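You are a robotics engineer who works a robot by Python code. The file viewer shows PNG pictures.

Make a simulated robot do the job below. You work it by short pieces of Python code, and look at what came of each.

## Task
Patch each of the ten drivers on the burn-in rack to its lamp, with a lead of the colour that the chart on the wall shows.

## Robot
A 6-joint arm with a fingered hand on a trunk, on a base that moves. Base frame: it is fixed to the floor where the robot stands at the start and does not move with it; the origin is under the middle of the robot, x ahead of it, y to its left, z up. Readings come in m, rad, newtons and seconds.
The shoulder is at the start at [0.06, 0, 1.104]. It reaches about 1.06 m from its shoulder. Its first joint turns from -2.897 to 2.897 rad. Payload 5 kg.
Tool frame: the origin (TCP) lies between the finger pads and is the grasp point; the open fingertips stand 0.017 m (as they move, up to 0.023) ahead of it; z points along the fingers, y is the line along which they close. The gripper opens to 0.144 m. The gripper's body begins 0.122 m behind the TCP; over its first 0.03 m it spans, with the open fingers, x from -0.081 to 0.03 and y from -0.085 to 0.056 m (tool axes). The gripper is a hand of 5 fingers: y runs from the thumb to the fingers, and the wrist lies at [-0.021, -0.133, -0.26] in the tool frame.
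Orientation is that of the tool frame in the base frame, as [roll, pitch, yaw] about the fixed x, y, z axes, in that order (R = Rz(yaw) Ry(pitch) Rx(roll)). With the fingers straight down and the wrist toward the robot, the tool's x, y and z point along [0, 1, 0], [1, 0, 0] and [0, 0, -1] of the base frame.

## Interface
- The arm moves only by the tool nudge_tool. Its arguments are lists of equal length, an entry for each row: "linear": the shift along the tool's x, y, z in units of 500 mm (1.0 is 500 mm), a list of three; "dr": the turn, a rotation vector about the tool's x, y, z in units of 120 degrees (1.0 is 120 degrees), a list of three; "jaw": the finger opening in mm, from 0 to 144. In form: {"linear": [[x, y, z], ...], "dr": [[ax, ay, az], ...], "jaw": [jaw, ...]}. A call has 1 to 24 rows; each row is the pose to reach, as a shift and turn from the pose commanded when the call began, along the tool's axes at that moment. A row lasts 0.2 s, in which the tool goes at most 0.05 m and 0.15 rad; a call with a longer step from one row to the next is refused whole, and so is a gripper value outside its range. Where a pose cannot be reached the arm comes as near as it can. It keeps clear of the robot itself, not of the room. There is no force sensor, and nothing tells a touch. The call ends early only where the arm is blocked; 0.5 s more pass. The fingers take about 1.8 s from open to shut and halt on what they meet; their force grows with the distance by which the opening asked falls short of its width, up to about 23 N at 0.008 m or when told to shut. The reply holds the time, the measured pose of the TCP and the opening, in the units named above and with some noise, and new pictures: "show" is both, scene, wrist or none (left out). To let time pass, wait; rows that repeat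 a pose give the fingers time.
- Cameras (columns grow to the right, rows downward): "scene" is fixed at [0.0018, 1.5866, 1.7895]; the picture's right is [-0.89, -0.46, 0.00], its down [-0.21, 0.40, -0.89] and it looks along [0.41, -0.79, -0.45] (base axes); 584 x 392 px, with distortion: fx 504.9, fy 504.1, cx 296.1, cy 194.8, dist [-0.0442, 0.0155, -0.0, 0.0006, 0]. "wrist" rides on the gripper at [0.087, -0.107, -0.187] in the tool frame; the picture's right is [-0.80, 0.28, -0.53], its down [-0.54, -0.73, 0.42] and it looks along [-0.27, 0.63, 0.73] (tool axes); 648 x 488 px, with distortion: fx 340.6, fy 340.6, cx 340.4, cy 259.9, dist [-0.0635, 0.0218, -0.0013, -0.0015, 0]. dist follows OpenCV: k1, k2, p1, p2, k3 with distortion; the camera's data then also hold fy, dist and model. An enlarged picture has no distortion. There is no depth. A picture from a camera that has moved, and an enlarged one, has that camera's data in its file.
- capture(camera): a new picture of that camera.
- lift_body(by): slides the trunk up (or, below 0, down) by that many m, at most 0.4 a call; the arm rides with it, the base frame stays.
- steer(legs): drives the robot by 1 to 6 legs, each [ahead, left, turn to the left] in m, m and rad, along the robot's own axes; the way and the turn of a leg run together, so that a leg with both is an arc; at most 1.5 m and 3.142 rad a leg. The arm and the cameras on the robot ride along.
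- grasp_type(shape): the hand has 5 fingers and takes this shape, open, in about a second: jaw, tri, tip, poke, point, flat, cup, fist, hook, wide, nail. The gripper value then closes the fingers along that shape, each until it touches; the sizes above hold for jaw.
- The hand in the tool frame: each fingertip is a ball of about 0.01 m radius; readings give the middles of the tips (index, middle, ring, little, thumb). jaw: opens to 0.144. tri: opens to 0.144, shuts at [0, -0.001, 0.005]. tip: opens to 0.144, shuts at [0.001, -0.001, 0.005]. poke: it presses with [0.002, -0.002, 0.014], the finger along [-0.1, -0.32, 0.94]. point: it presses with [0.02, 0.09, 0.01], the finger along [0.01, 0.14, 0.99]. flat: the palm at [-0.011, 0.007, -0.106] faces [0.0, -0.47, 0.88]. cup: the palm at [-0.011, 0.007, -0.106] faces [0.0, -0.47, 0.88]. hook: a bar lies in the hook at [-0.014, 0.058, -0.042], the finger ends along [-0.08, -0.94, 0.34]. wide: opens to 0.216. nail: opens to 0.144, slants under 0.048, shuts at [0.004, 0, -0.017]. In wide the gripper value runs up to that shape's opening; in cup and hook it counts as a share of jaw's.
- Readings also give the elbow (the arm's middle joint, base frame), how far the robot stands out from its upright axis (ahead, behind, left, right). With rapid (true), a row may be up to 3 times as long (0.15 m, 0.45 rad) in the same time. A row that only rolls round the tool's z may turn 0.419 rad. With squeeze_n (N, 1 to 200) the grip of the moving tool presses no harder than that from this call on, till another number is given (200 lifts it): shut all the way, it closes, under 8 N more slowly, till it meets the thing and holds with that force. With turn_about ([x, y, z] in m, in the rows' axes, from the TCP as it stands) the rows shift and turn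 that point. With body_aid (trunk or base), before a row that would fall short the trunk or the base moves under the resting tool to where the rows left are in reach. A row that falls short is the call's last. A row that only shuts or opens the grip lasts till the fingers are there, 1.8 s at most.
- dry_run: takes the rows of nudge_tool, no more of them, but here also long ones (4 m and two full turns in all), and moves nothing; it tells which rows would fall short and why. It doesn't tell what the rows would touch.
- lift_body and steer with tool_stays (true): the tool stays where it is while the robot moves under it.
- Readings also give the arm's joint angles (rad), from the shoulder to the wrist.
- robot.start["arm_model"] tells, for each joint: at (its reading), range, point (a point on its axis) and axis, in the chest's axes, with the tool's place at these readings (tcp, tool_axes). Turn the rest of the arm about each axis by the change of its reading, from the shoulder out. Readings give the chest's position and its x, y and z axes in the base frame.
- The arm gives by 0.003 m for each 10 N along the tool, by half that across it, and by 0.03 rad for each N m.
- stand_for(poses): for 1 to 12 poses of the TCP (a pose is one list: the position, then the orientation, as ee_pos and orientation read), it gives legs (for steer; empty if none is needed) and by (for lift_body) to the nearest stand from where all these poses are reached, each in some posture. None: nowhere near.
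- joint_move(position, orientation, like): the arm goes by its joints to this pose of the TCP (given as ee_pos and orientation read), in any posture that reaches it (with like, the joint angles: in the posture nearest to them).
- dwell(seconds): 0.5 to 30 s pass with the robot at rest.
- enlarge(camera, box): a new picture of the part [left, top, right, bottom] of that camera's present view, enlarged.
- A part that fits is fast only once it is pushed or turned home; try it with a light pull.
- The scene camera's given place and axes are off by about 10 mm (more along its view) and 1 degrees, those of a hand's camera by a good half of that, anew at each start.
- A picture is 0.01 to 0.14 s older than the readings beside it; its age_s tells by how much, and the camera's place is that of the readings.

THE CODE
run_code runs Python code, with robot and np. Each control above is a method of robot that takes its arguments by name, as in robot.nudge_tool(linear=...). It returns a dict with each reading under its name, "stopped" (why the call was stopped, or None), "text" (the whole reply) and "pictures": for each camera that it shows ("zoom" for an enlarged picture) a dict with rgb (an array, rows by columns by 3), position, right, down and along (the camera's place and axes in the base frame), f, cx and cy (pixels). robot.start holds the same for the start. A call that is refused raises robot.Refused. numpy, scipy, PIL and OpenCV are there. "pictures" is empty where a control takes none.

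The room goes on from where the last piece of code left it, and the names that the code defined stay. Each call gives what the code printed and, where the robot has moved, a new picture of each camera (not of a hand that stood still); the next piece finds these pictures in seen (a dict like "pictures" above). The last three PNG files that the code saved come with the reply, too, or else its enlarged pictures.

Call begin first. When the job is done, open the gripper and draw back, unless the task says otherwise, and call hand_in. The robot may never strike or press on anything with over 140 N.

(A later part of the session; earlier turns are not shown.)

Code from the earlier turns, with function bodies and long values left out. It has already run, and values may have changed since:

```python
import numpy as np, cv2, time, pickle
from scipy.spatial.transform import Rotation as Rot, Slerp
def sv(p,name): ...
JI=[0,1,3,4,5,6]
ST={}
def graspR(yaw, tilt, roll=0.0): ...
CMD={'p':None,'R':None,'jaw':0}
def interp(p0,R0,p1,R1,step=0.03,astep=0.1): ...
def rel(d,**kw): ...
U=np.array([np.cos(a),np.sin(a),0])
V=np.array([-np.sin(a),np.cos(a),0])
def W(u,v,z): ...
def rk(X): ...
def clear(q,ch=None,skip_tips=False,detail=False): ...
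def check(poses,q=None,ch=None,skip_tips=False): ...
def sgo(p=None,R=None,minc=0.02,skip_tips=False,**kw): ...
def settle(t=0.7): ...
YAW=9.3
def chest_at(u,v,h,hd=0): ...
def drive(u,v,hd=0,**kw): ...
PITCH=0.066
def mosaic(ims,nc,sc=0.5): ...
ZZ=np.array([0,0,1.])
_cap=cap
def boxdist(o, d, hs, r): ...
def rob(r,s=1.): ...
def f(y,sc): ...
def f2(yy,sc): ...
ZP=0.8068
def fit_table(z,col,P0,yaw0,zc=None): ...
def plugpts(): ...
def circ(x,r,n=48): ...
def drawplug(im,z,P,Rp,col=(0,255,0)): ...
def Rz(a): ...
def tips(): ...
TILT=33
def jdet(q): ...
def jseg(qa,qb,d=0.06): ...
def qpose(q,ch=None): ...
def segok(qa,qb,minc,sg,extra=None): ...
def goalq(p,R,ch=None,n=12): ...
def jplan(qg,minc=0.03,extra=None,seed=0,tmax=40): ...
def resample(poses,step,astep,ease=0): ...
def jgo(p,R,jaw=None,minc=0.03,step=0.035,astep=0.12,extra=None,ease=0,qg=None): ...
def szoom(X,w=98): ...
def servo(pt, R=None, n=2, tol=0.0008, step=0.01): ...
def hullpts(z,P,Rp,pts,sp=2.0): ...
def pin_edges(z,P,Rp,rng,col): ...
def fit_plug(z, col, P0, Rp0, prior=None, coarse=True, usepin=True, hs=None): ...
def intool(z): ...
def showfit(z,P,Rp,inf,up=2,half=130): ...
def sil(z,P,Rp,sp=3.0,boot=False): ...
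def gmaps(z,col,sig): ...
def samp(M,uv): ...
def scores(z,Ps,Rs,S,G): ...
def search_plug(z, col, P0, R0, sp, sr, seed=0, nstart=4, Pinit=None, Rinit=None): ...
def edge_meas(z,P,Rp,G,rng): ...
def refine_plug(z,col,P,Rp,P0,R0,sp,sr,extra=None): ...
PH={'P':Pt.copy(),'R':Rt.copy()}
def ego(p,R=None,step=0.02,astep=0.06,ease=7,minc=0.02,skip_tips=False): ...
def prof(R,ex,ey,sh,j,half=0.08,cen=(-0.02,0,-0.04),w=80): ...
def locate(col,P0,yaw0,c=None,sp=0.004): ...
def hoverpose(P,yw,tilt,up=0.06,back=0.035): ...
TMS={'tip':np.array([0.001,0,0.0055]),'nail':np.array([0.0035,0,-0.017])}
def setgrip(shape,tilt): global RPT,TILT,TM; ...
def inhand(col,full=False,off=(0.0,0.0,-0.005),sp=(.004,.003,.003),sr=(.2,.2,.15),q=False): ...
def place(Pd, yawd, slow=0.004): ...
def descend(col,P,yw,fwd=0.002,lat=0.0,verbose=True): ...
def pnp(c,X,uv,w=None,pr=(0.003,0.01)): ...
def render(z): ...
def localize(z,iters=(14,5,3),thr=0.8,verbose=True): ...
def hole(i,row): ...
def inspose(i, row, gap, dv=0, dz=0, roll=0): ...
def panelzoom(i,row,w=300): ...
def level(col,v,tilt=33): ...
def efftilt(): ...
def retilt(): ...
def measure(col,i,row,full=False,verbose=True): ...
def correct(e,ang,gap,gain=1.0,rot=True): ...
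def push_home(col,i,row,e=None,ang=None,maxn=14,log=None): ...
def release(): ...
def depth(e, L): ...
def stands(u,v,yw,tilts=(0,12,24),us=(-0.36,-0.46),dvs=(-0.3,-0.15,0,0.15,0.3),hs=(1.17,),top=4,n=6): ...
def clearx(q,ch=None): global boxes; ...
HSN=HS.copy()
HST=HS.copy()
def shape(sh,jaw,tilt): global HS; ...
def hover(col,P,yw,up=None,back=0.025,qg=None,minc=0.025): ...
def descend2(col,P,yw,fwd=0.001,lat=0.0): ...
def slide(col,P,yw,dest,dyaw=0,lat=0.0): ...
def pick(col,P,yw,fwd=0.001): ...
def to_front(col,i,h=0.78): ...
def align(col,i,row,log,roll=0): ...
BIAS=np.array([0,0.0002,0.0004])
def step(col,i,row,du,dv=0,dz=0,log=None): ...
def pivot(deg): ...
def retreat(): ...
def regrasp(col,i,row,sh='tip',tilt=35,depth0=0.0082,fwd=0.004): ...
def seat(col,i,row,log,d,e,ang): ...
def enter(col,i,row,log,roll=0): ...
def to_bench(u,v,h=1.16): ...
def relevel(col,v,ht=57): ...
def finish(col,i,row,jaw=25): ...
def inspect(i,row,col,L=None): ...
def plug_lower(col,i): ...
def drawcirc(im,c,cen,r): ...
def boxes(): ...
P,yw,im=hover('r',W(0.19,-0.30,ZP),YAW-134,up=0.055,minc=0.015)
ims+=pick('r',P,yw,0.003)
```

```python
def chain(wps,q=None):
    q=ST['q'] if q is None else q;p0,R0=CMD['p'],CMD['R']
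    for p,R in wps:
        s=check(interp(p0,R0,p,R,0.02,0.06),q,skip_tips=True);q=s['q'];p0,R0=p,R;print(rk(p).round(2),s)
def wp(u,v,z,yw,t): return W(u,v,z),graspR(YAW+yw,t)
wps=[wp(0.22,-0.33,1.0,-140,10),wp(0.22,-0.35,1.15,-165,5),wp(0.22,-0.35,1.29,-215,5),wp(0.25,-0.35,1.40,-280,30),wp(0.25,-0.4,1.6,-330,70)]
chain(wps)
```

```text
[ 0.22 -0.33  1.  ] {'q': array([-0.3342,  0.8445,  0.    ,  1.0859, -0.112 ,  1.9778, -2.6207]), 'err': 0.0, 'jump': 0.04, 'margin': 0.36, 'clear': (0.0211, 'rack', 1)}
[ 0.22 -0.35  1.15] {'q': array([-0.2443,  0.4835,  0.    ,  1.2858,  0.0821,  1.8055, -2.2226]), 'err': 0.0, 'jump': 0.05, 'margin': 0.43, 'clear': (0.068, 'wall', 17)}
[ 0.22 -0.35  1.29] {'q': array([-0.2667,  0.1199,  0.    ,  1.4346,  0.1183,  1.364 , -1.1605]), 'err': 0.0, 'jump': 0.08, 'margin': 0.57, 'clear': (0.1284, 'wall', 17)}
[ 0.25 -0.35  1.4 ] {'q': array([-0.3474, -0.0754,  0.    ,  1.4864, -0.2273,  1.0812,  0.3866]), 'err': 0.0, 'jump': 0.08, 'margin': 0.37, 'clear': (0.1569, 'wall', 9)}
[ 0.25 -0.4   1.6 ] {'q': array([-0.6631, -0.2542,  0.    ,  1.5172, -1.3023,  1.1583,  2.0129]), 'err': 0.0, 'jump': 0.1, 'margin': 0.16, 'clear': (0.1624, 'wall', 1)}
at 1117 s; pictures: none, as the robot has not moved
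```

```python
ims=[]
for p,R in wps:
    ego(p,R,minc=0.01,skip_tips=True,ease=4,step=0.018,astep=0.07);ims.append(szoom(W(0.26,-0.28,0.9),150))
ims.append(inhand('r'));sv(mosaic(ims,3,0.8),'a.png')
```

```text
inhand 106 [ 3.7  1.2 -3.6] [ 2.5 -3.6  1.6] tip [25.6  1.8 -2.2] 187 206 0.32 gap 0.0074 [  1.  -13.   -0.6] [ 0.5 16.1  0.7]
at 1138 s; pictures: scene, wrist, a.png
```

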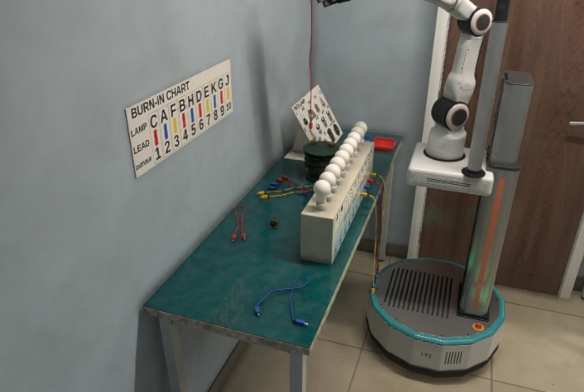

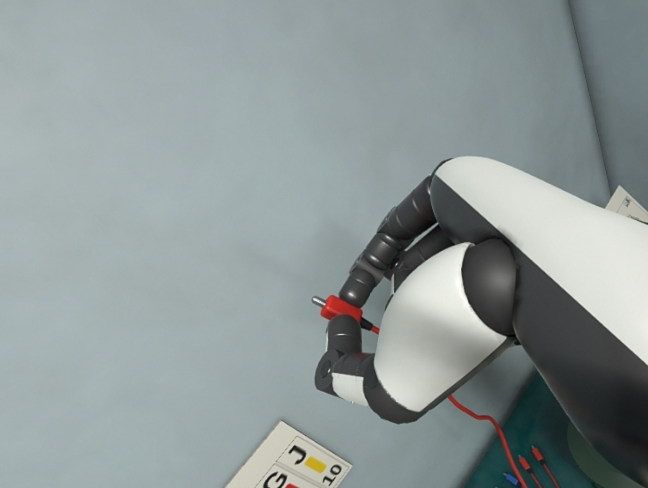

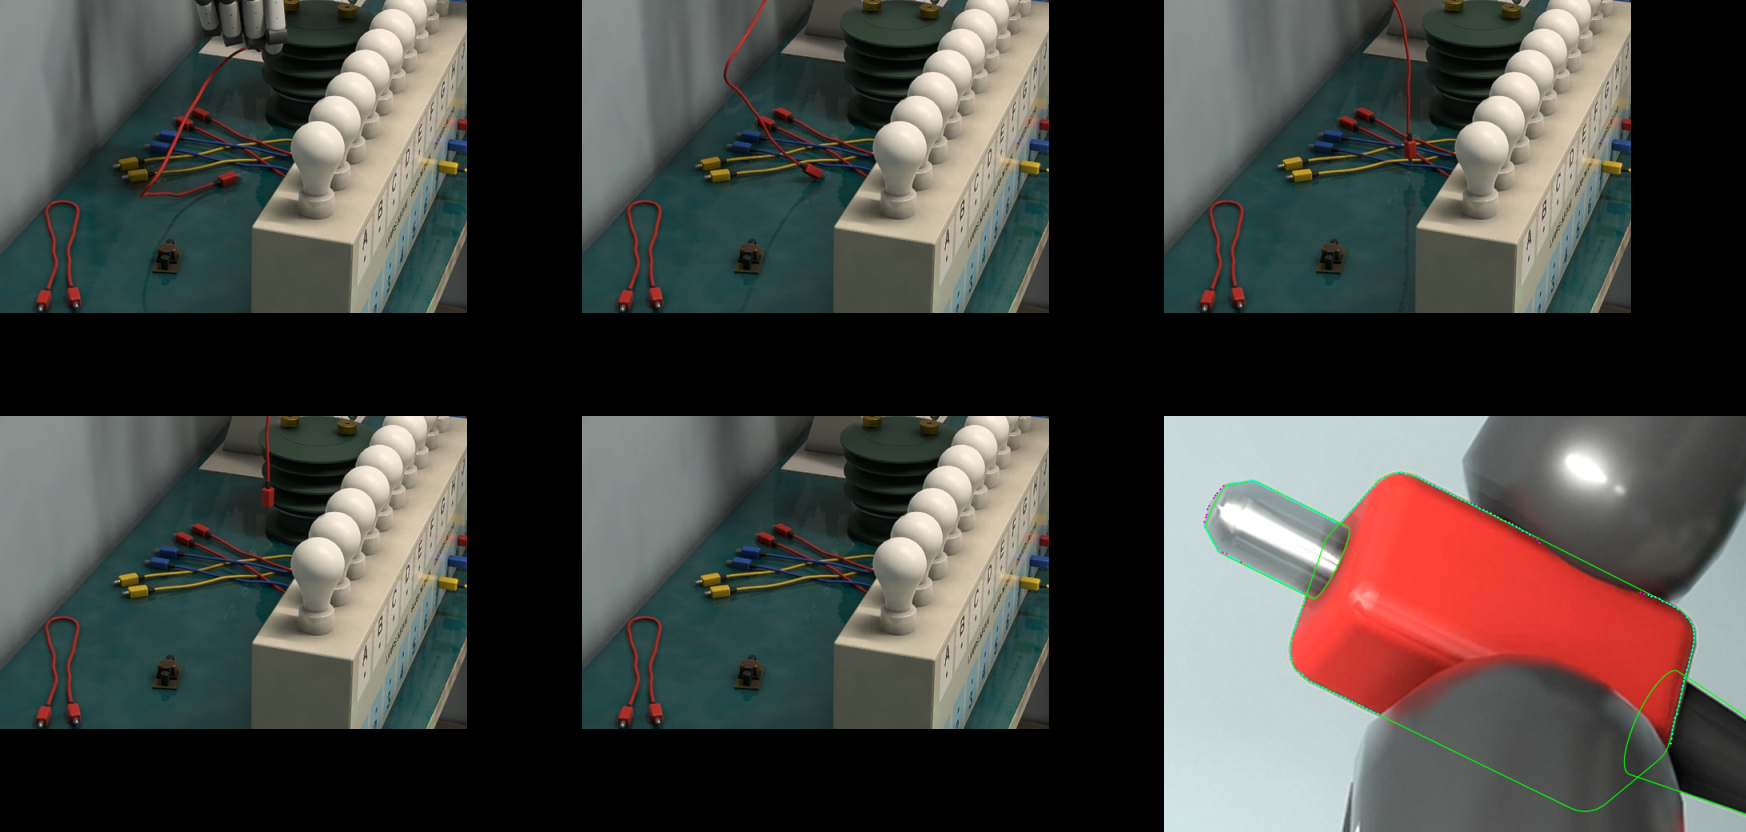

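```python
print(drive(-0.685,-0.45));print(rk(CMD['p']));settle(3)
to_front('r',5,0.75)
print(plug_lower('r',5))
```

```text
(array([-0.6795, -0.4518]), np.float64(-0.5203106667068811))
[-0.0744 -0.2402  1.6011]
inhand 92 [ 4.   1.7 -2.8] [ 2.5 -5.2  2. ] tip [25.8  2.4 -0.8] 174 199 0.31 gap 0.0074 [  1.  -13.   -0.6] [ 0.5 16.1  0.7]
[-0.1207 -0.3407  0.8921] [-0.663 -0.138  0.     1.874 -1.449  1.723  2.091]
inhand 92 [ 4.8  1.5 -2.1] [  2.1 -17.1   4.6] tip [25.7  3.1  4.4] 171 196 0.29 gap 0.0069 [  1.9 -12.8   0.3] [-1.  16.3  0.4]
eff 15.820912298919103
inhand 91 [ 4.8  1.6 -2.2] [  2.  -15.4   5.7] tip [25.8  3.6  3.6] 183 193 0.25 gap 0.0071 [  2.3 -13.    0.7] [-1.6 16.   0.5]
eff 19.466486125243456
tip-hole (u,v,z) mm [-12.19  -0.74   2.49] yaw,pitch [-1.2  3.4] eff tilt 16.5 inl 156 loc 28
Traceback (most recent call last):
  File "code87", line 4, in plug_lower
    d,e,ang=enter(col,i,0,log);assert d>0.0012,'not entered'
            ~~~~~^^^^^^^^^^^^^
  File "code75", line 13, in enter
    e,ang=align(col,i,row,log,roll);e2=e-BIAS;L=localize(wcap(),verbose=False);PH['load0']=(rk(CMD['p'])-rk(L['ap']))[0]
          ~~~~~^^^^^^^^^^^^^^^^^^^^
  File "code68", line 9, in align
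    e,ang,zi,L=measure(col,i,row,verbose=False);e2=e-BIAS
               ~~~~~~~^^^^^^^^^^^^^^^^^^^^^^^^^
  File "code52", line 3, in measure
    settle(0.8);im=inhand(col,full,off=OFF,q=not verbose);c=wcap();L=localize(c,verbose=verbose)
                                                                     ~~~~~~~~^^^^^^^^^^^^^^^^^^^
AssertionError: too few features 2
at 1189 s; pictures: scene, wrist, 1284_zoom.png, 1287_zoom.png, 1291_zoom.png
```

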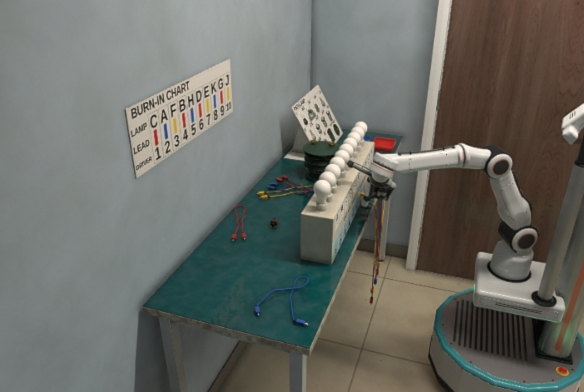

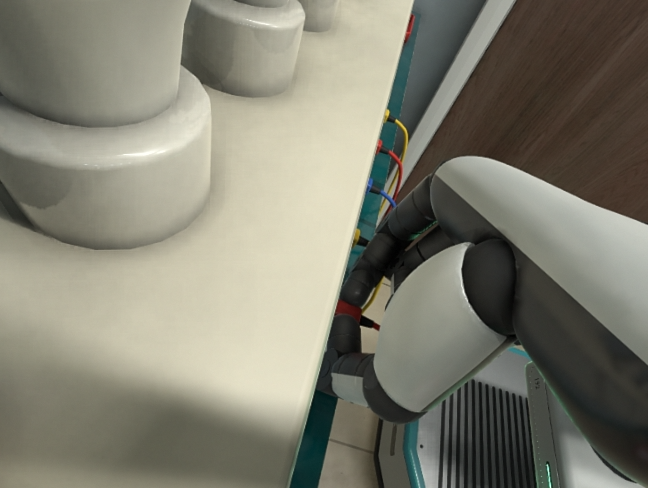

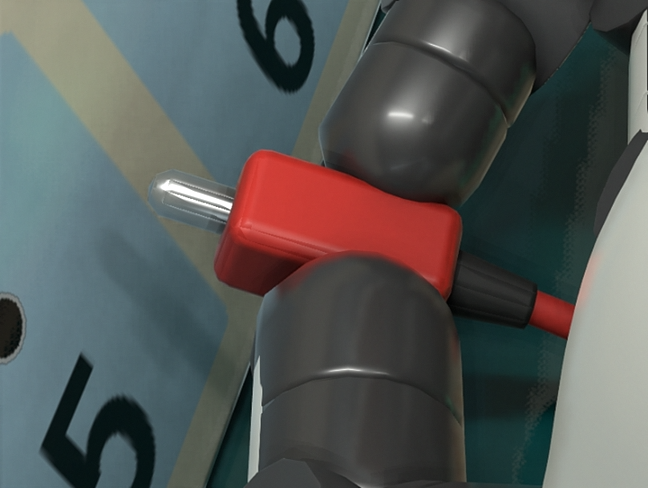

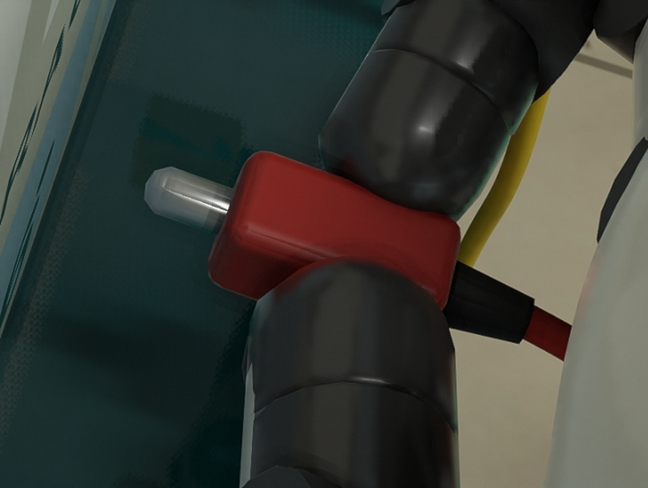

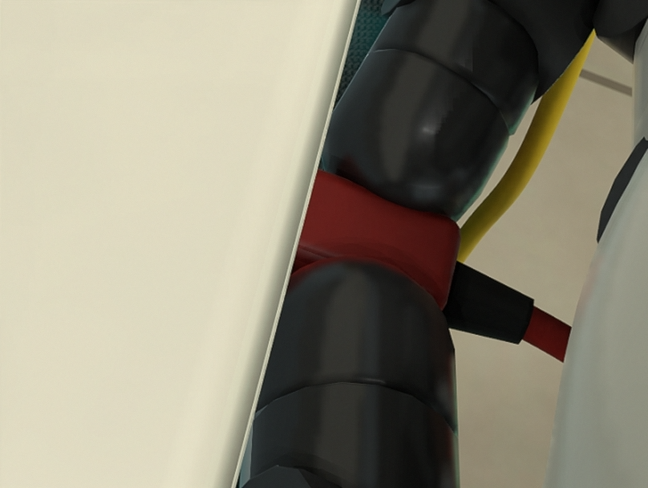

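```python
rel(-U*0.02,step=0.005);settle();inhand('r',True);retilt();print(TILT)
def align(col,i,row,log,roll=0,pitch=-1.0):
    p,R=inspose(i,row,0.014,roll=roll);tipT=PH['P']+PH['R'][:,0]*0.0219;tip=p+R@tipT;R=Rot.from_rotvec(-V*np.radians(pitch)).as_matrix()@R
    ego(tip-R@tipT,R,minc=0.004,ease=2);tgt=np.array([-1.0,pitch])
    e,ang,zi,L=measure(col,i,row,verbose=False);correct(e,ang-tgt,0.004)
    for k in range(4):
        e,ang,zi,L=measure(col,i,row,verbose=False);e2=e-BIAS;da=ang-tgt
        if np.hypot(e2[1],e2[2])<0.0009 and np.abs(da).max()<3: break
        correct(e2,da,0.0035,gain=0.9,rot=np.abs(da).max()>2.5)
    log.append(zi);PH['L']=L;return e,ang
def enter(col,i,row,log,roll=0):
    t=efftilt();pitch=float(np.clip(27-t,-1,11));assert t+pitch>24.5
    e,ang=align(col,i,row,log,roll,pitch);e2=e-BIAS;PH['load0']=(rk(CMD['p'])-rk(PH['L']['ap']))[0]
    rel(-0.7*(V*e2[1]+ZZ*e2[2])+U*(-e[0]-0.001),step=0.002);t=efftilt()
    if t<29:
        rel(U*0.005,step=0.002);rel(ZZ*0.026*np.sin(np.radians(max(ang[1],0)))+U*0.0015,step=0.001);setgrip(ST['shape'],t+max(ang[1],0));pivot(min(35-TILT,14));return step(col,i,row,0,0,0,log)
    return step(col,i,row,0.005,0,0,log)
log=[];d,e,ang=enter('r',5,0,log);sv(mosaic(log,2,1),'a.png')
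```

```text
inhand 96 [ 4.8  2.7 -1.3] [ 2.6 -0.7  2.4] tip [26.7  3.6 -1. ] 144 186 0.23 gap 0.0073 [  1.6 -11.6  -0.7] [-0.8 17.   0.5]
18.725732689582102
tip-hole (u,v,z) mm [-13.88   0.1    0.46] yaw,pitch [ 2.5 11.3] eff tilt 16.2 inl 159 loc 40
tip-hole (u,v,z) mm [-4.13  0.78 -0.3 ] yaw,pitch [-0.3  9.7] eff tilt 14.8 inl 161 loc 23
tip-hole (u,v,z) mm [-3.52 -0.85  1.82] yaw,pitch [-2.8 11.1] eff tilt 13.5 inl 160 loc 25
tip-hole (u,v,z) mm [-3.23  0.22  1.84] yaw,pitch [-1.4  8.5] eff tilt 13.2 inl 165 loc 20
tip-hole (u,v,z) mm [-3.04  0.09 -0.2 ] yaw,pitch [-1.4  8.5] eff tilt 13.2 inl 165 loc 24
tip-hole (u,v,z) mm [3.07 0.31 0.58] yaw,pitch [1.9 6.2] eff tilt 28.5 inl 156 loc 40
    depth 3.15 in hand [ 3.8  1.5 -3.1] cmd-true [0.3 0.2 0.6]
at 1214 s; pictures: scene, wrist, a.png
```

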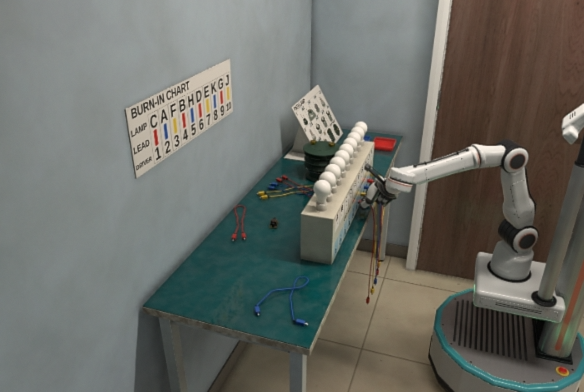

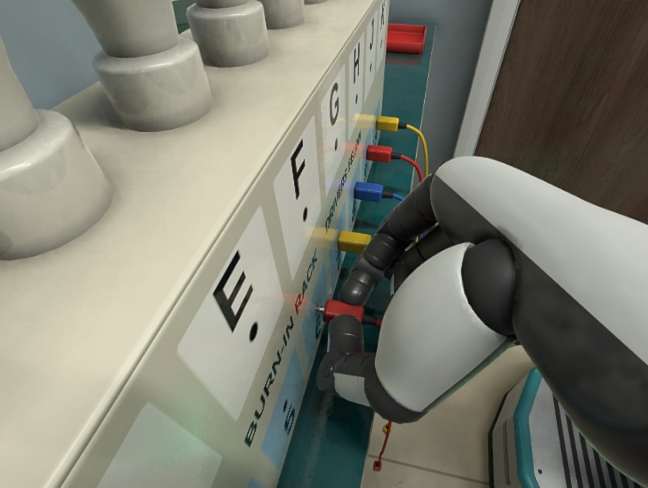

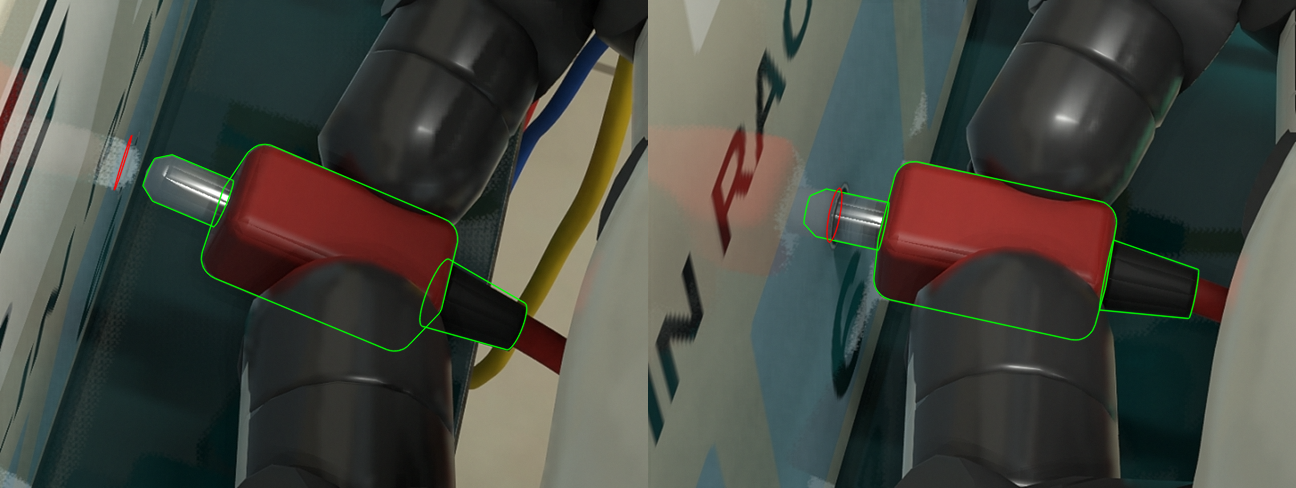

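```python
log=[];d,e,ang=step('r',5,0,0.0005,0.0005,0.002,log)
ok=seat('r',5,0,log,d,e,ang)
if ok: dd,zi=finish('r',5,0);log.append(zi);retreat()
sv(mosaic(log[-2:],2,0.8),'a.png')
```

```text
tip-hole (u,v,z) mm [ 3.34 -0.44 -0.64] yaw,pitch [0.5 0.2] eff tilt 34.6 inl 141 loc 40
    depth 3.25 in hand [ 3.8  0.7 -4.6] cmd-true [0.6 0.2 0.1]
tip-hole (u,v,z) mm [ 3.63 -0.44 -0.58] yaw,pitch [ 0.7 -2.2] eff tilt 37.0 inl 141 loc 37
    depth 3.54 in hand [ 3.2  0.7 -4.8] cmd-true [ 1.7  0.5 -1.1]
tip-hole (u,v,z) mm [ 4.59 -0.49 -0.7 ] yaw,pitch [ 0.4 -1.6] eff tilt 36.6 inl 151 loc 38
    depth 4.49 in hand [ 3.   0.6 -4.7] cmd-true [ 2.5  0.7 -1.1]
tip-hole (u,v,z) mm [ 6.39 -0.62 -0.92] yaw,pitch [ 0.3 -1.1] eff tilt 36.1 inl 123 loc 38
    depth 6.26 in hand [ 3.   0.5 -4.8] cmd-true [ 2.1  0.9 -1.3]
tip-hole (u,v,z) mm [ 8.33 -0.73 -0.8 ] yaw,pitch [-3.4 -0.8] eff tilt 35.7 inl 110 loc 36
    depth 8.21 in hand [ 3.3  0.4 -4.2] cmd-true [ 2.4 -0.4 -1. ]
tip-hole (u,v,z) mm [ 8.49 -0.52 -0.59] yaw,pitch [-1.7 -0.6] eff tilt 35.6 inl 110 loc 38
    depth 8.39 in hand [ 3.2  0.8 -4.1] cmd-true [ 2.5 -0.9 -1.2]
tip-hole (u,v,z) mm [ 8.59 -0.53 -0.65] yaw,pitch [-0.9 -0.5] eff tilt 35.5 inl 112 loc 38
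    depth 8.48 in hand [ 3.1  0.8 -4.2] cmd-true [ 3.2 -1.3 -1.4]
tip-hole (u,v,z) mm [ 8.63 -0.77 -1.32] yaw,pitch [-0.8 -1.6] eff tilt 36.4 inl 182 loc 32
released depth 8.46
at 1230 s; pictures: scene, wrist, a.png
```

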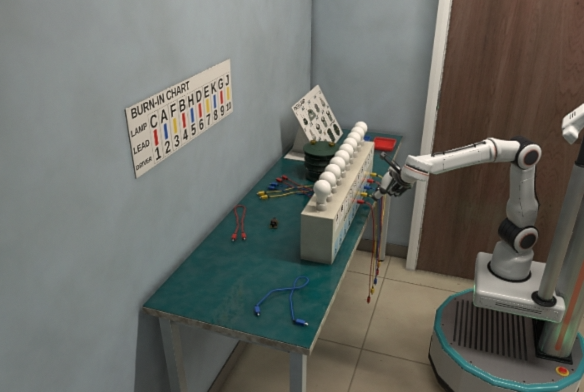

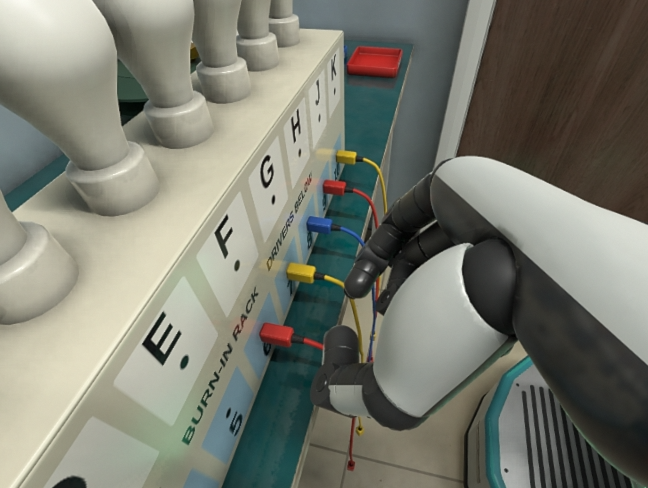

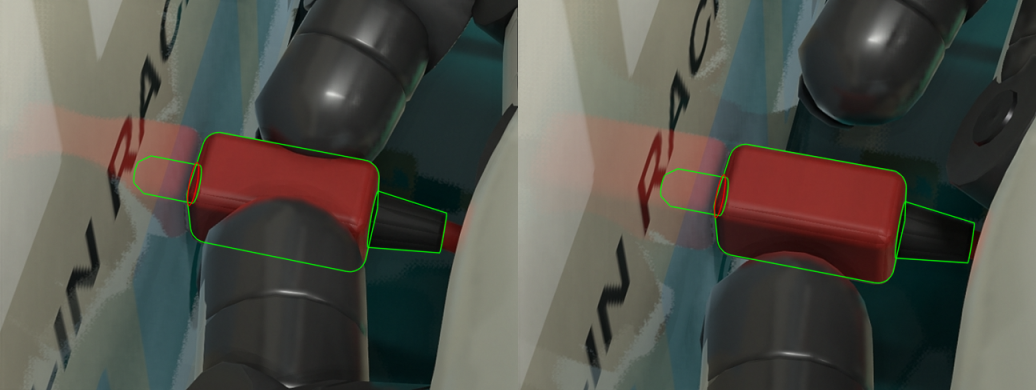

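```python
for bv in(-0.3,-0.45):
  ch=chest_at(-0.35,bv,1.17)
  for sh,t,u,v,yw in[('tip',18,0.392,-0.441,0),('tip',18,0.43,-0.445,0),('nail',20,0.43,-0.445,0),('nail',25,0.43,-0.445,0)]:
    HS=HSN if sh=='nail' else HST
    R=graspR(YAW+yw,t);print(bv,sh,t,u,[(q[JI].round(2).tolist(),clearx(q,ch)) for q in goalq(W(u,v,0.811)-R@TMS[sh],R,ch)])
HS=HSN
```

```text
-0.3 tip 18 0.392 [([0.01, 0.9, 1.6, -1.38, 0.82, 2.4], (0.0336, 'green2', 9))]
-0.3 tip 18 0.43 [([0.02, 0.97, 1.44, -1.31, 0.86, 2.27], (0.0046, 'wall', 15))]
-0.3 nail 20 0.43 [([0.02, 1.02, 1.43, -1.37, 0.82, 2.38], (0.0067, 'wall', 15))]
-0.3 nail 25 0.43 [([0.02, 1.0, 1.5, -1.52, 0.77, 2.61], (0.0234, 'wall', 15))]
-0.45 tip 18 0.392 [([-0.24, 0.93, 1.53, -1.28, 1.01, 2.4], (0.0336, 'green2', 9))]
-0.45 tip 18 0.43 [([-0.22, 1.01, 1.37, -1.24, 1.05, 2.29], (0.0046, 'wall', 15))]
-0.45 nail 20 0.43 [([-0.22, 1.05, 1.36, -1.29, 1.01, 2.39], (0.0067, 'wall', 15))]
-0.45 nail 25 0.43 [([-0.23, 1.04, 1.43, -1.4, 0.95, 2.58], (0.0234, 'wall', 15))]
at 1230 s; pictures: none, as the robot has not moved
```

```python
to_bench(-0.36,-0.45,1.17)
shape('tip',21,25)
P,yw,im=hover('b',W(0.392,-0.441,ZP),YAW,minc=0.02,back=0.015);sv(im,'a.png');print(ST['q'],clear(ST['q']))
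```

```text
(array([-0.3724, -0.4503]), np.float64(-0.23383176914147086))
locate 115 [ 0.3912 -0.4413  0.807 ] [ 1.5 -0.6  8.9] yaw rel 0.5 201 215
[-0.229  0.77   0.     1.676 -1.382  0.96   2.548] (0.0168, 'green2', 12)
at 1250 s; pictures: scene, wrist, a.png
```

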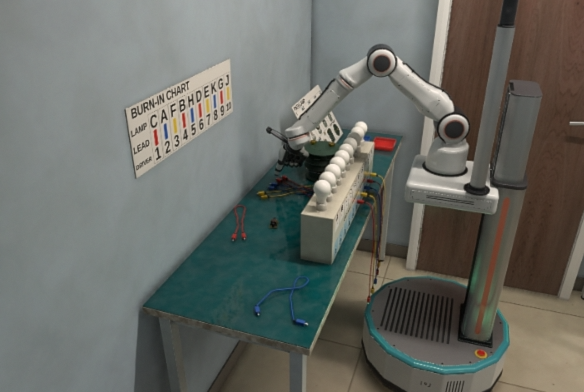

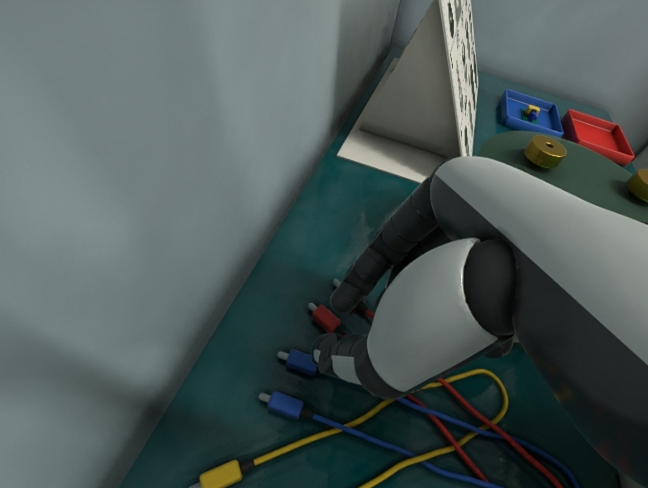

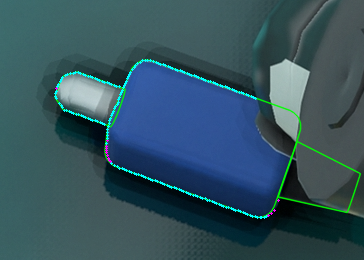

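```python
dest=W(0.43,-0.443,ZP)
ims=slide('b',P,yw,dest,0,lat=0.0015)
shape('nail',24,26)
P,yw,im=hover('b',dest,yw,up=0.055,minc=0.015);ims.append(im)
ims+=pick('b',P,yw,0.002)
sv(mosaic(ims,3,0.7),'a.png')
```

```text
inhand 107 [ -1.7   3.  -16.6] [ 1.7 -1.2  0.5] tip [ 20.1   3.2 -16.2] 171 185 0.25 gap 0.0222 [  0.1 -20.4   0.4] [-1.2 22.2  0.5]
inhand 127 [ 0.5  4.3 -4.8] [ 1.4 -0.9  0.5] tip [22.4  4.5 -4.5] 205 222 0.21 gap 0.0223 [  0.1 -20.4   0.4] [-1.2 22.2  0.5]
locate 137 [ 0.4281 -0.4441  0.8075] [ 0.9 -0.8 10.1] yaw rel 1.8 234 242
inhand 144 [  1.7   2.1 -15.4] [ 0.5 -0.8 -0. ] tip [ 23.6   2.1 -15.1] 233 240 0.19 gap 0.0241 [  1.  -23.9  -1.2] [-0.6 23.4  0.7]
inhand 158 [ 2.5  2.2 -4.6] [ 0.8 -0.9 -0.2] tip [24.4  2.1 -4.3] 263 271 0.19 gap 0.0241 [  1.  -23.9  -1.2] [-0.6 23.4  0.7]
inhand 119 [ 2.2  2.3 -3.8] [ 1.  -0.6  3.1] tip [24.1  3.5 -3.6] 191 201 0.22 gap 0.0078 [  2.  -13.   -0.8] [-0.9 16.3  2.1]
at 1281 s; pictures: scene, wrist, a.png
```

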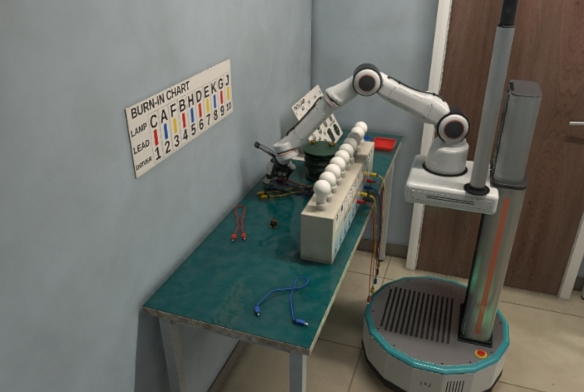

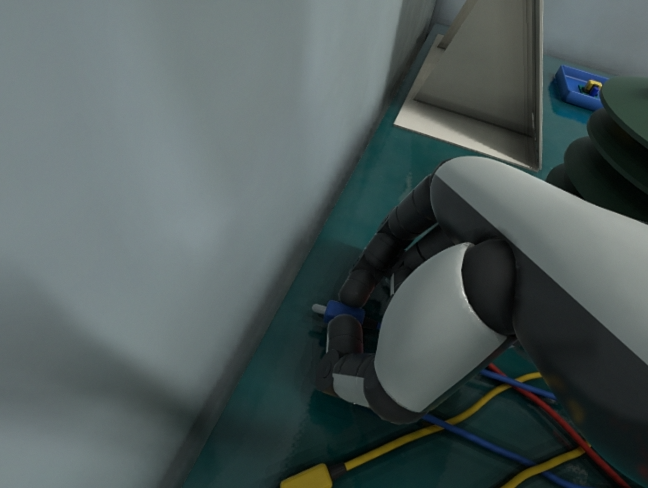

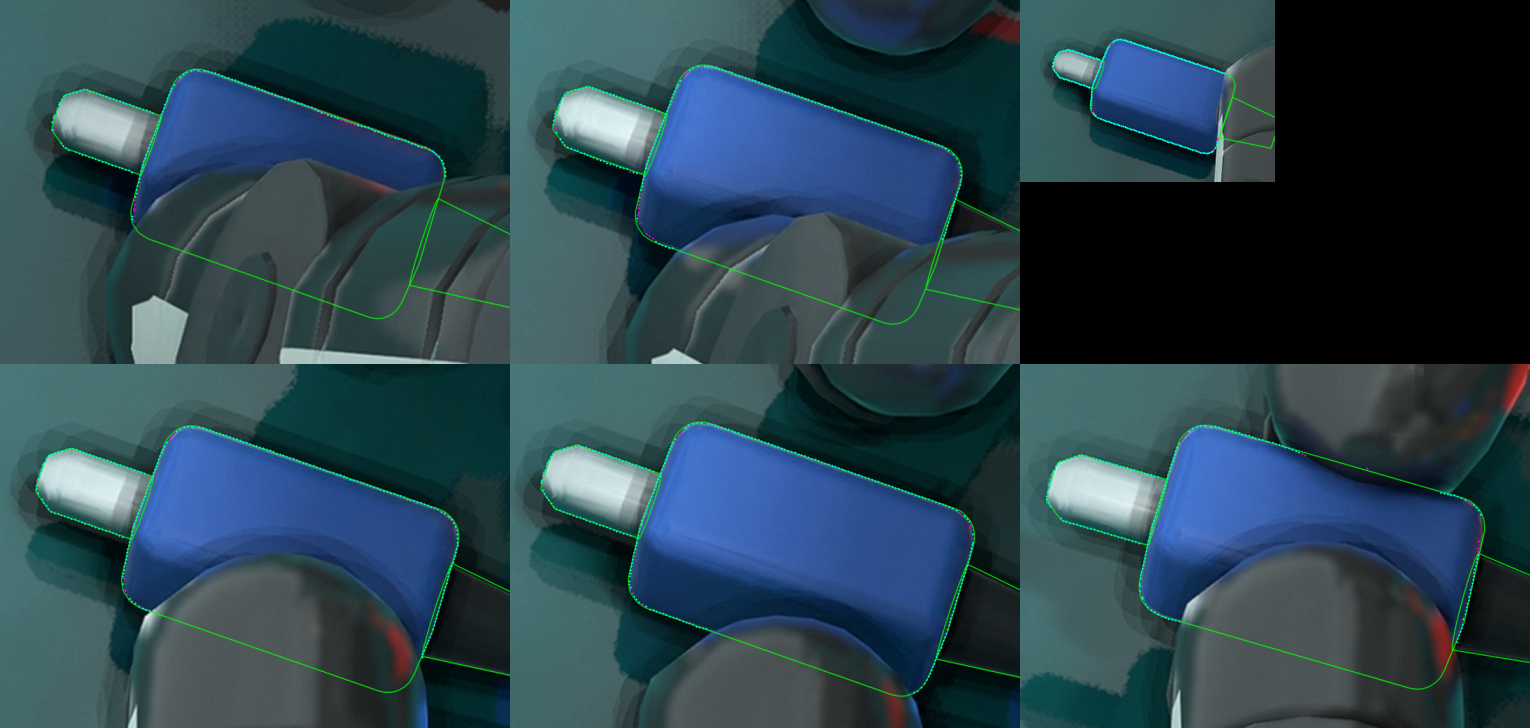

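```python
wps=[wp(0.39,-0.41,0.93,0,28),wp(0.34,-0.38,1.03,0,28),wp(0.33,-0.37,1.11,0,30),wp(0.33,-0.36,1.18,0,35)]
ims=[]
for p,R in wps:
    ego(p,R,minc=0.01,skip_tips=True,ease=3,step=0.015,astep=0.07);ims.append(szoom(W(0.28,-0.38,0.88),110))
sv(mosaic(ims,2,1),'a.png')
```

```text
at 1290 s; pictures: scene, wrist, a.png
```

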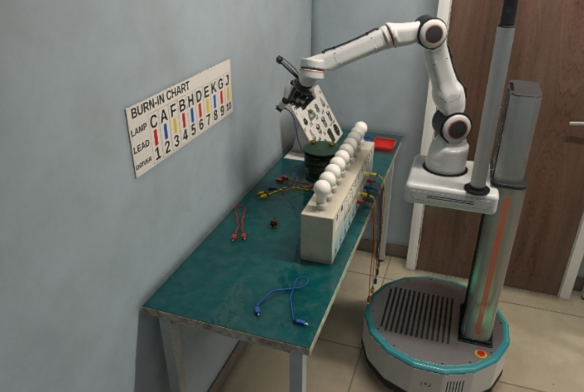

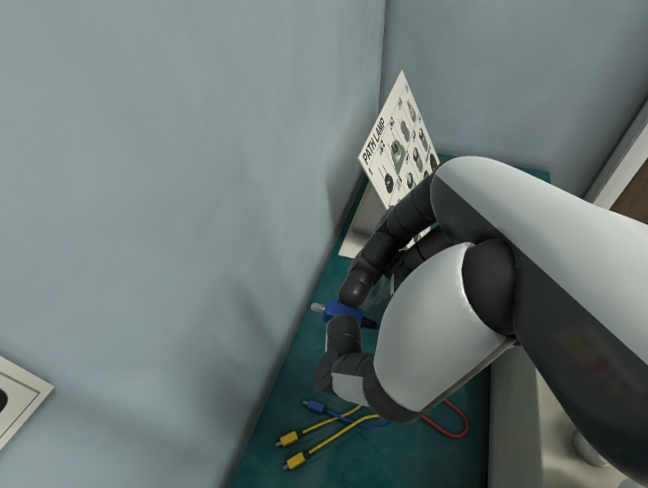

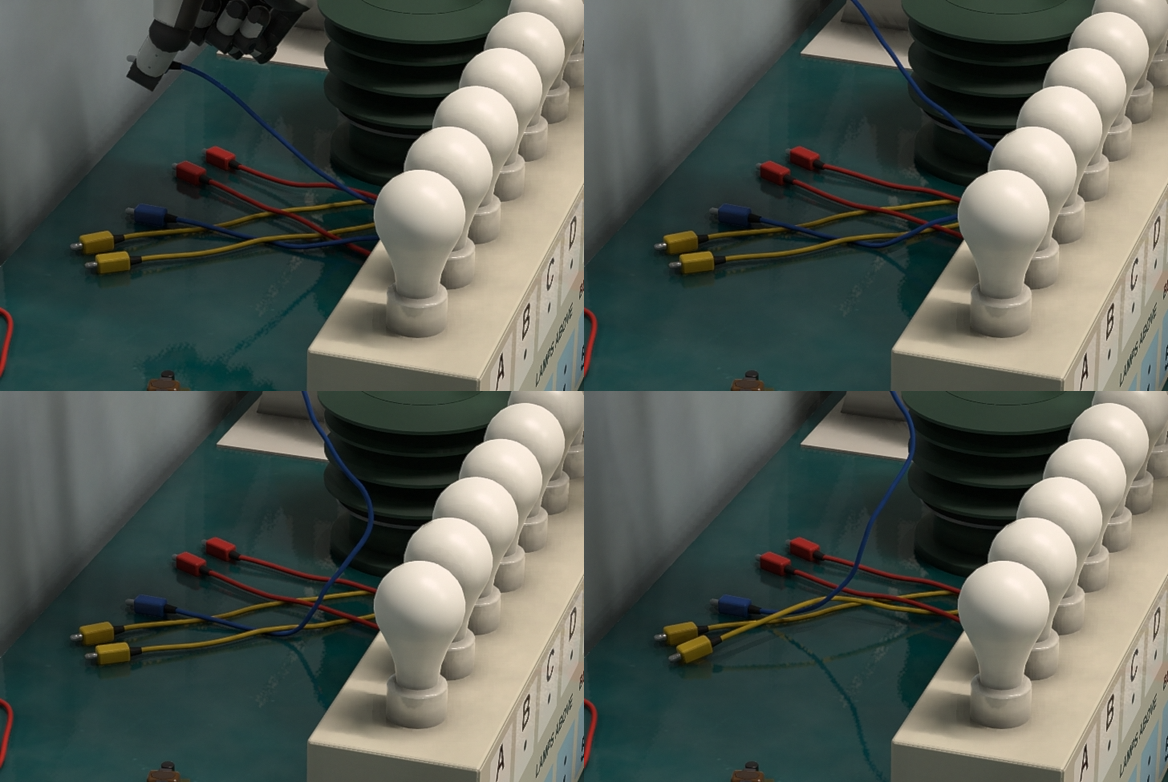

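```python
wps=[wp(0.31,-0.36,1.24,0,40),wp(0.31,-0.36,1.29,5,45),wp(0.31,-0.36,1.36,10,50)]
ims=[]
for p,R in wps:
    ego(p,R,minc=0.01,skip_tips=True,ease=3,step=0.012,astep=0.07);ims.append(szoom(W(0.28,-0.38,0.88),110))
sv(mosaic(ims,2,1),'a.png')
```

```text
at 1297 s; pictures: scene, wrist, a.png
```

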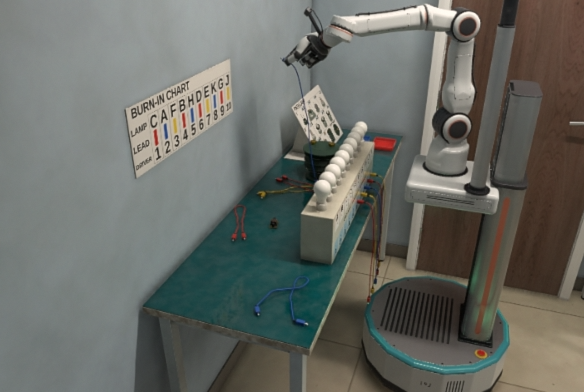

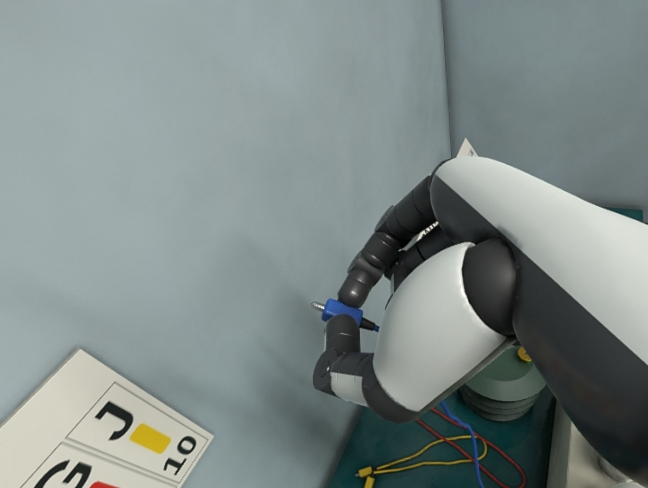

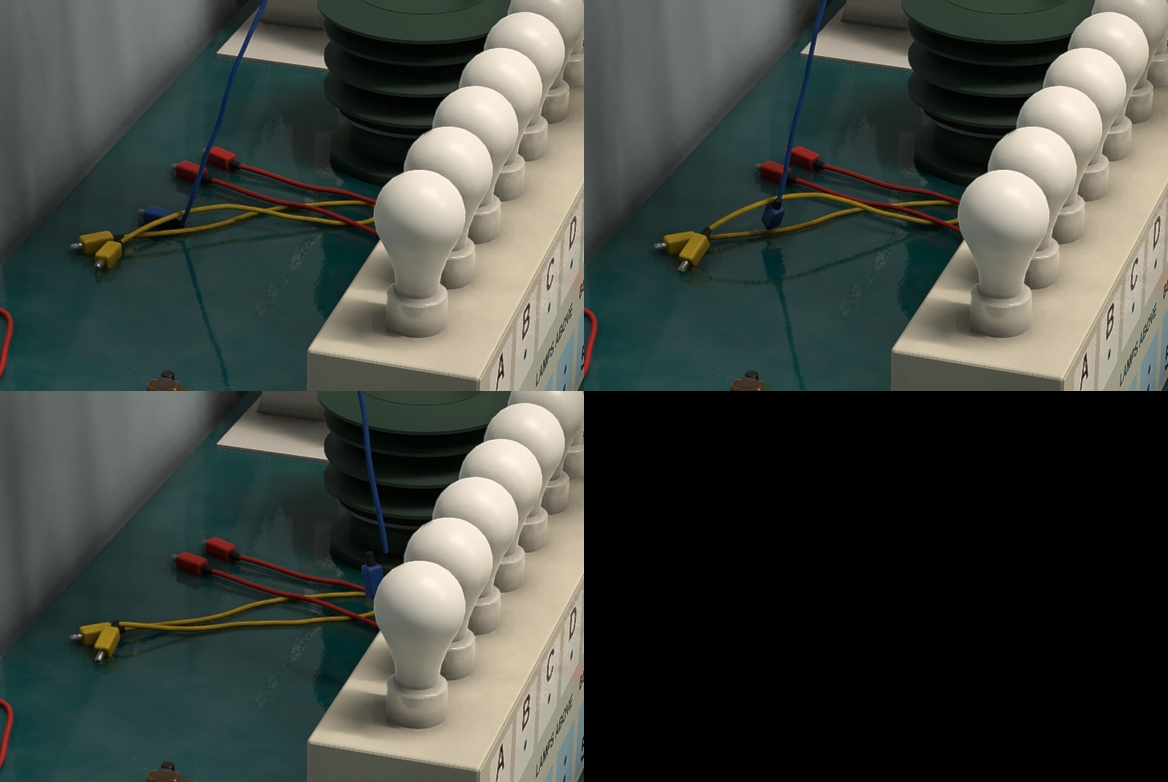

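```python
settle(3);ego(*wp(0.27,-0.30,1.63,20,70));settle(4);s1=_cap('scene')
print(drive(-0.685,-0.40));print(rk(CMD['p']));settle(3)
to_front('b',4,0.75)
def plug_lower(col,i):
    log=[relevel(col,-PITCH*i+0.045)] if efftilt()<28 else [PH['im']]
    retilt();d,e,ang=enter(col,i,0,log);assert d>0.0012,'not entered'
    if ang[1]>3: d,e,ang=step(col,i,0,0.0005,0,0.02*np.radians(ang[1]-1),log)
    ok=seat(col,i,0,log,d,e,ang)
    if ok: dd,zi=finish(col,i,0);log.append(zi);retreat()
    sv(mosaic([log[0],log[1],log[-1]],3,0.7),'a.png');return ok
sv(s1,'b.png');print(plug_lower('b',4))
```

```text
(array([-0.6874, -0.4022]), np.float64(0.5683091440416828))
[-0.0471 -0.2452  1.6281]
inhand 95 [ 3.1  1.4 -5.7] [ 1.1 -5.6  2.3] tip [24.9  2.2 -3.6] 165 187 0.29 gap 0.0076 [  1.3 -12.2  -0.2] [-0.5 16.7  1.1]
[-0.1198 -0.292   0.8853] [-0.63  -0.131  0.     1.888 -1.44   1.688  2.115]
inhand 97 [ 3.3  1.8 -5. ] [ 0.9 -3.7  3.9] tip [25.1  3.2 -3.6] 195 209 0.24 gap 0.0074 [  1.6 -12.3   0.1] [-0.9 16.   0.5]
eff 29.276148601299532
tip-hole (u,v,z) mm [-13.57   1.18   0.48] yaw,pitch [0.6 1.1] eff tilt 27.1 inl 185 loc 41
tip-hole (u,v,z) mm [-3.71 -1.01 -0.15] yaw,pitch [-0.9 -1.2] eff tilt 27.3 inl 199 loc 27
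tip-hole (u,v,z) mm [-4.11  0.42  0.81] yaw,pitch [-0.9 -1.1] eff tilt 27.2 inl 196 loc 30
tip-hole (u,v,z) mm [3.62 0.3  0.46] yaw,pitch [ 2.  -0.3] eff tilt 33.9 inl 153 loc 37
    depth 3.67 in hand [ 2.5  1.7 -5.4] cmd-true [1.5 0.8 0.3]
tip-hole (u,v,z) mm [3.84 0.62 1.  ] yaw,pitch [2.2 1.5] eff tilt 32.2 inl 176 loc 39
    depth 3.94 in hand [ 2.1  1.8 -4.9] cmd-true [2.9 1.6 0.9]
tip-hole (u,v,z) mm [4.59 0.28 0.46] yaw,pitch [-0.5 -1.9] eff tilt 35.7 inl 144 loc 37
    depth 4.64 in hand [ 1.8  1.4 -5.2] cmd-true [3.8 1.5 0.2]
tip-hole (u,v,z) mm [7.16 0.26 0.52] yaw,pitch [-0.8 -0.4] eff tilt 34.3 inl 113 loc 36
    depth 7.21 in hand [ 2.   1.3 -5.2] cmd-true [2.7 1.1 0.2]
tip-hole (u,v,z) mm [ 8.41 -0.39 -0.46] yaw,pitch [-1.8 -1.7] eff tilt 35.5 inl 91 loc 34
    depth 8.36 in hand [ 1.8  1.  -5.4] cmd-true [3.2 0.7 0.4]
tip-hole (u,v,z) mm [ 8.41 -0.4  -0.42] yaw,pitch [-1.4 -1.6] eff tilt 35.4 inl 90 loc 33
    depth 8.36 in hand [ 1.9  1.1 -5.3] cmd-true [3.6 0.1 0. ]
tip-hole (u,v,z) mm [ 8.42 -0.59 -0.67] yaw,pitch [-1.8 -2.4] eff tilt 36.3 inl 88 loc 33
    depth 8.35 in hand [ 1.7  1.1 -5.2] cmd-true [ 4.4 -0.4 -0.3]
tip-hole (u,v,z) mm [ 8.46 -0.51 -0.77] yaw,pitch [-1.1 -2.1] eff tilt 35.9 inl 94 loc 34
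    depth 8.39 in hand [ 1.7  1.2 -5.4] cmd-true [ 4.7 -0.9 -0.9]
tip-hole (u,v,z) mm [ 8.47 -0.22 -0.41] yaw,pitch [-0.7 -1.3] eff tilt 35.2 inl 94 loc 37
    depth 8.44 in hand [ 1.7  1.3 -5.2] cmd-true [ 4.9 -1.5 -1.4]
tip-hole (u,v,z) mm [ 8.44 -1.59 -2.5 ] yaw,pitch [-1.6 -3.9] eff tilt 37.9 inl 85 loc 31
    depth 8.21 in hand [ 0.2  0.6 -6.3] cmd-true [ 4.4 -1.2 -1.7]
tip-hole (u,v,z) mm [ 8.37 -1.07 -1.58] yaw,pitch [-0.1 -3.1] eff tilt 37.0 inl 102 loc 31
    depth 8.22 in hand [ 0.2  1.2 -5.8] cmd-true [ 4.8 -1.3 -2.5]
tip-hole (u,v,z) mm [ 8.39 -1.11 -1.69] yaw,pitch [ 0.1 -2.8] eff tilt 36.8 inl 97 loc 30
    depth 8.23 in hand [ 0.2  1.  -6. ] cmd-true [ 5.1 -1.4 -3.2]
tip-hole (u,v,z) mm [ 8.37 -0.73 -1.22] yaw,pitch [ 0.5 -2.2] eff tilt 36.2 inl 102 loc 31
    depth 8.26 in hand [ 0.1  1.3 -5.6] cmd-true [ 5.4 -1.3 -3.7]
tip-hole (u,v,z) mm [ 8.39 -0.53 -0.81] yaw,pitch [ 0.7 -1.5] eff tilt 35.5 inl 102 loc 32
    depth 8.32 in hand [ 0.2  1.4 -5.3] cmd-true [ 5.7 -1.1 -4.1]
tip-hole (u,v,z) mm [ 8.33 -1.42 -2.32] yaw,pitch [-0.6 -3.9] eff tilt 38.0 inl 97 loc 32
    depth 8.13 in hand [-0.8  0.9 -5.7] cmd-true [ 5.7 -0.9 -4.3]
tip-hole (u,v,z) mm [ 8.37 -1.67 -2.45] yaw,pitch [-0.5 -3.1] eff tilt 37.2 inl 102 loc 33
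    depth 8.15 in hand [-1.2  0.6 -5.9] cmd-true [ 5.5 -1.1 -4.8]
tip-hole (u,v,z) mm [ 8.32 -1.4  -2.09] yaw,pitch [-0.6 -1.9] eff tilt 36.1 inl 100 loc 34
    depth 8.13 in hand [-1.5  0.7 -5.6] cmd-true [ 5.6 -1.5 -5.1]
tip-hole (u,v,z) mm [ 8.24 -0.49 -0.85] yaw,pitch [2. 1.] eff tilt 33.1 inl 108 loc 32
    depth 8.17 in hand [-1.6  1.  -5.4] cmd-true [ 6.  -1.4 -5.6]
tip-hole (u,v,z) mm [ 8.14 -0.57 -1.19] yaw,pitch [2.3 1.5] eff tilt 32.5 inl 102 loc 30
    depth 8.04 in hand [-1.6  0.5 -6.1] cmd-true [ 6.3 -0.8 -5.4]
tip-hole (u,v,z) mm [ 8.21 -2.03 -2.94] yaw,pitch [-1.1 -3.1] eff tilt 37.2 inl 94 loc 30
    depth 7.96 in hand [-2.1  0.3 -5.9] cmd-true [ 5.9  0.3 -4.9]
giving up: grip [-0.0021  0.0003 -0.0059] load 0.005894588763418631
False
at 1383 s; pictures: scene, wrist, b.png, a.png
```

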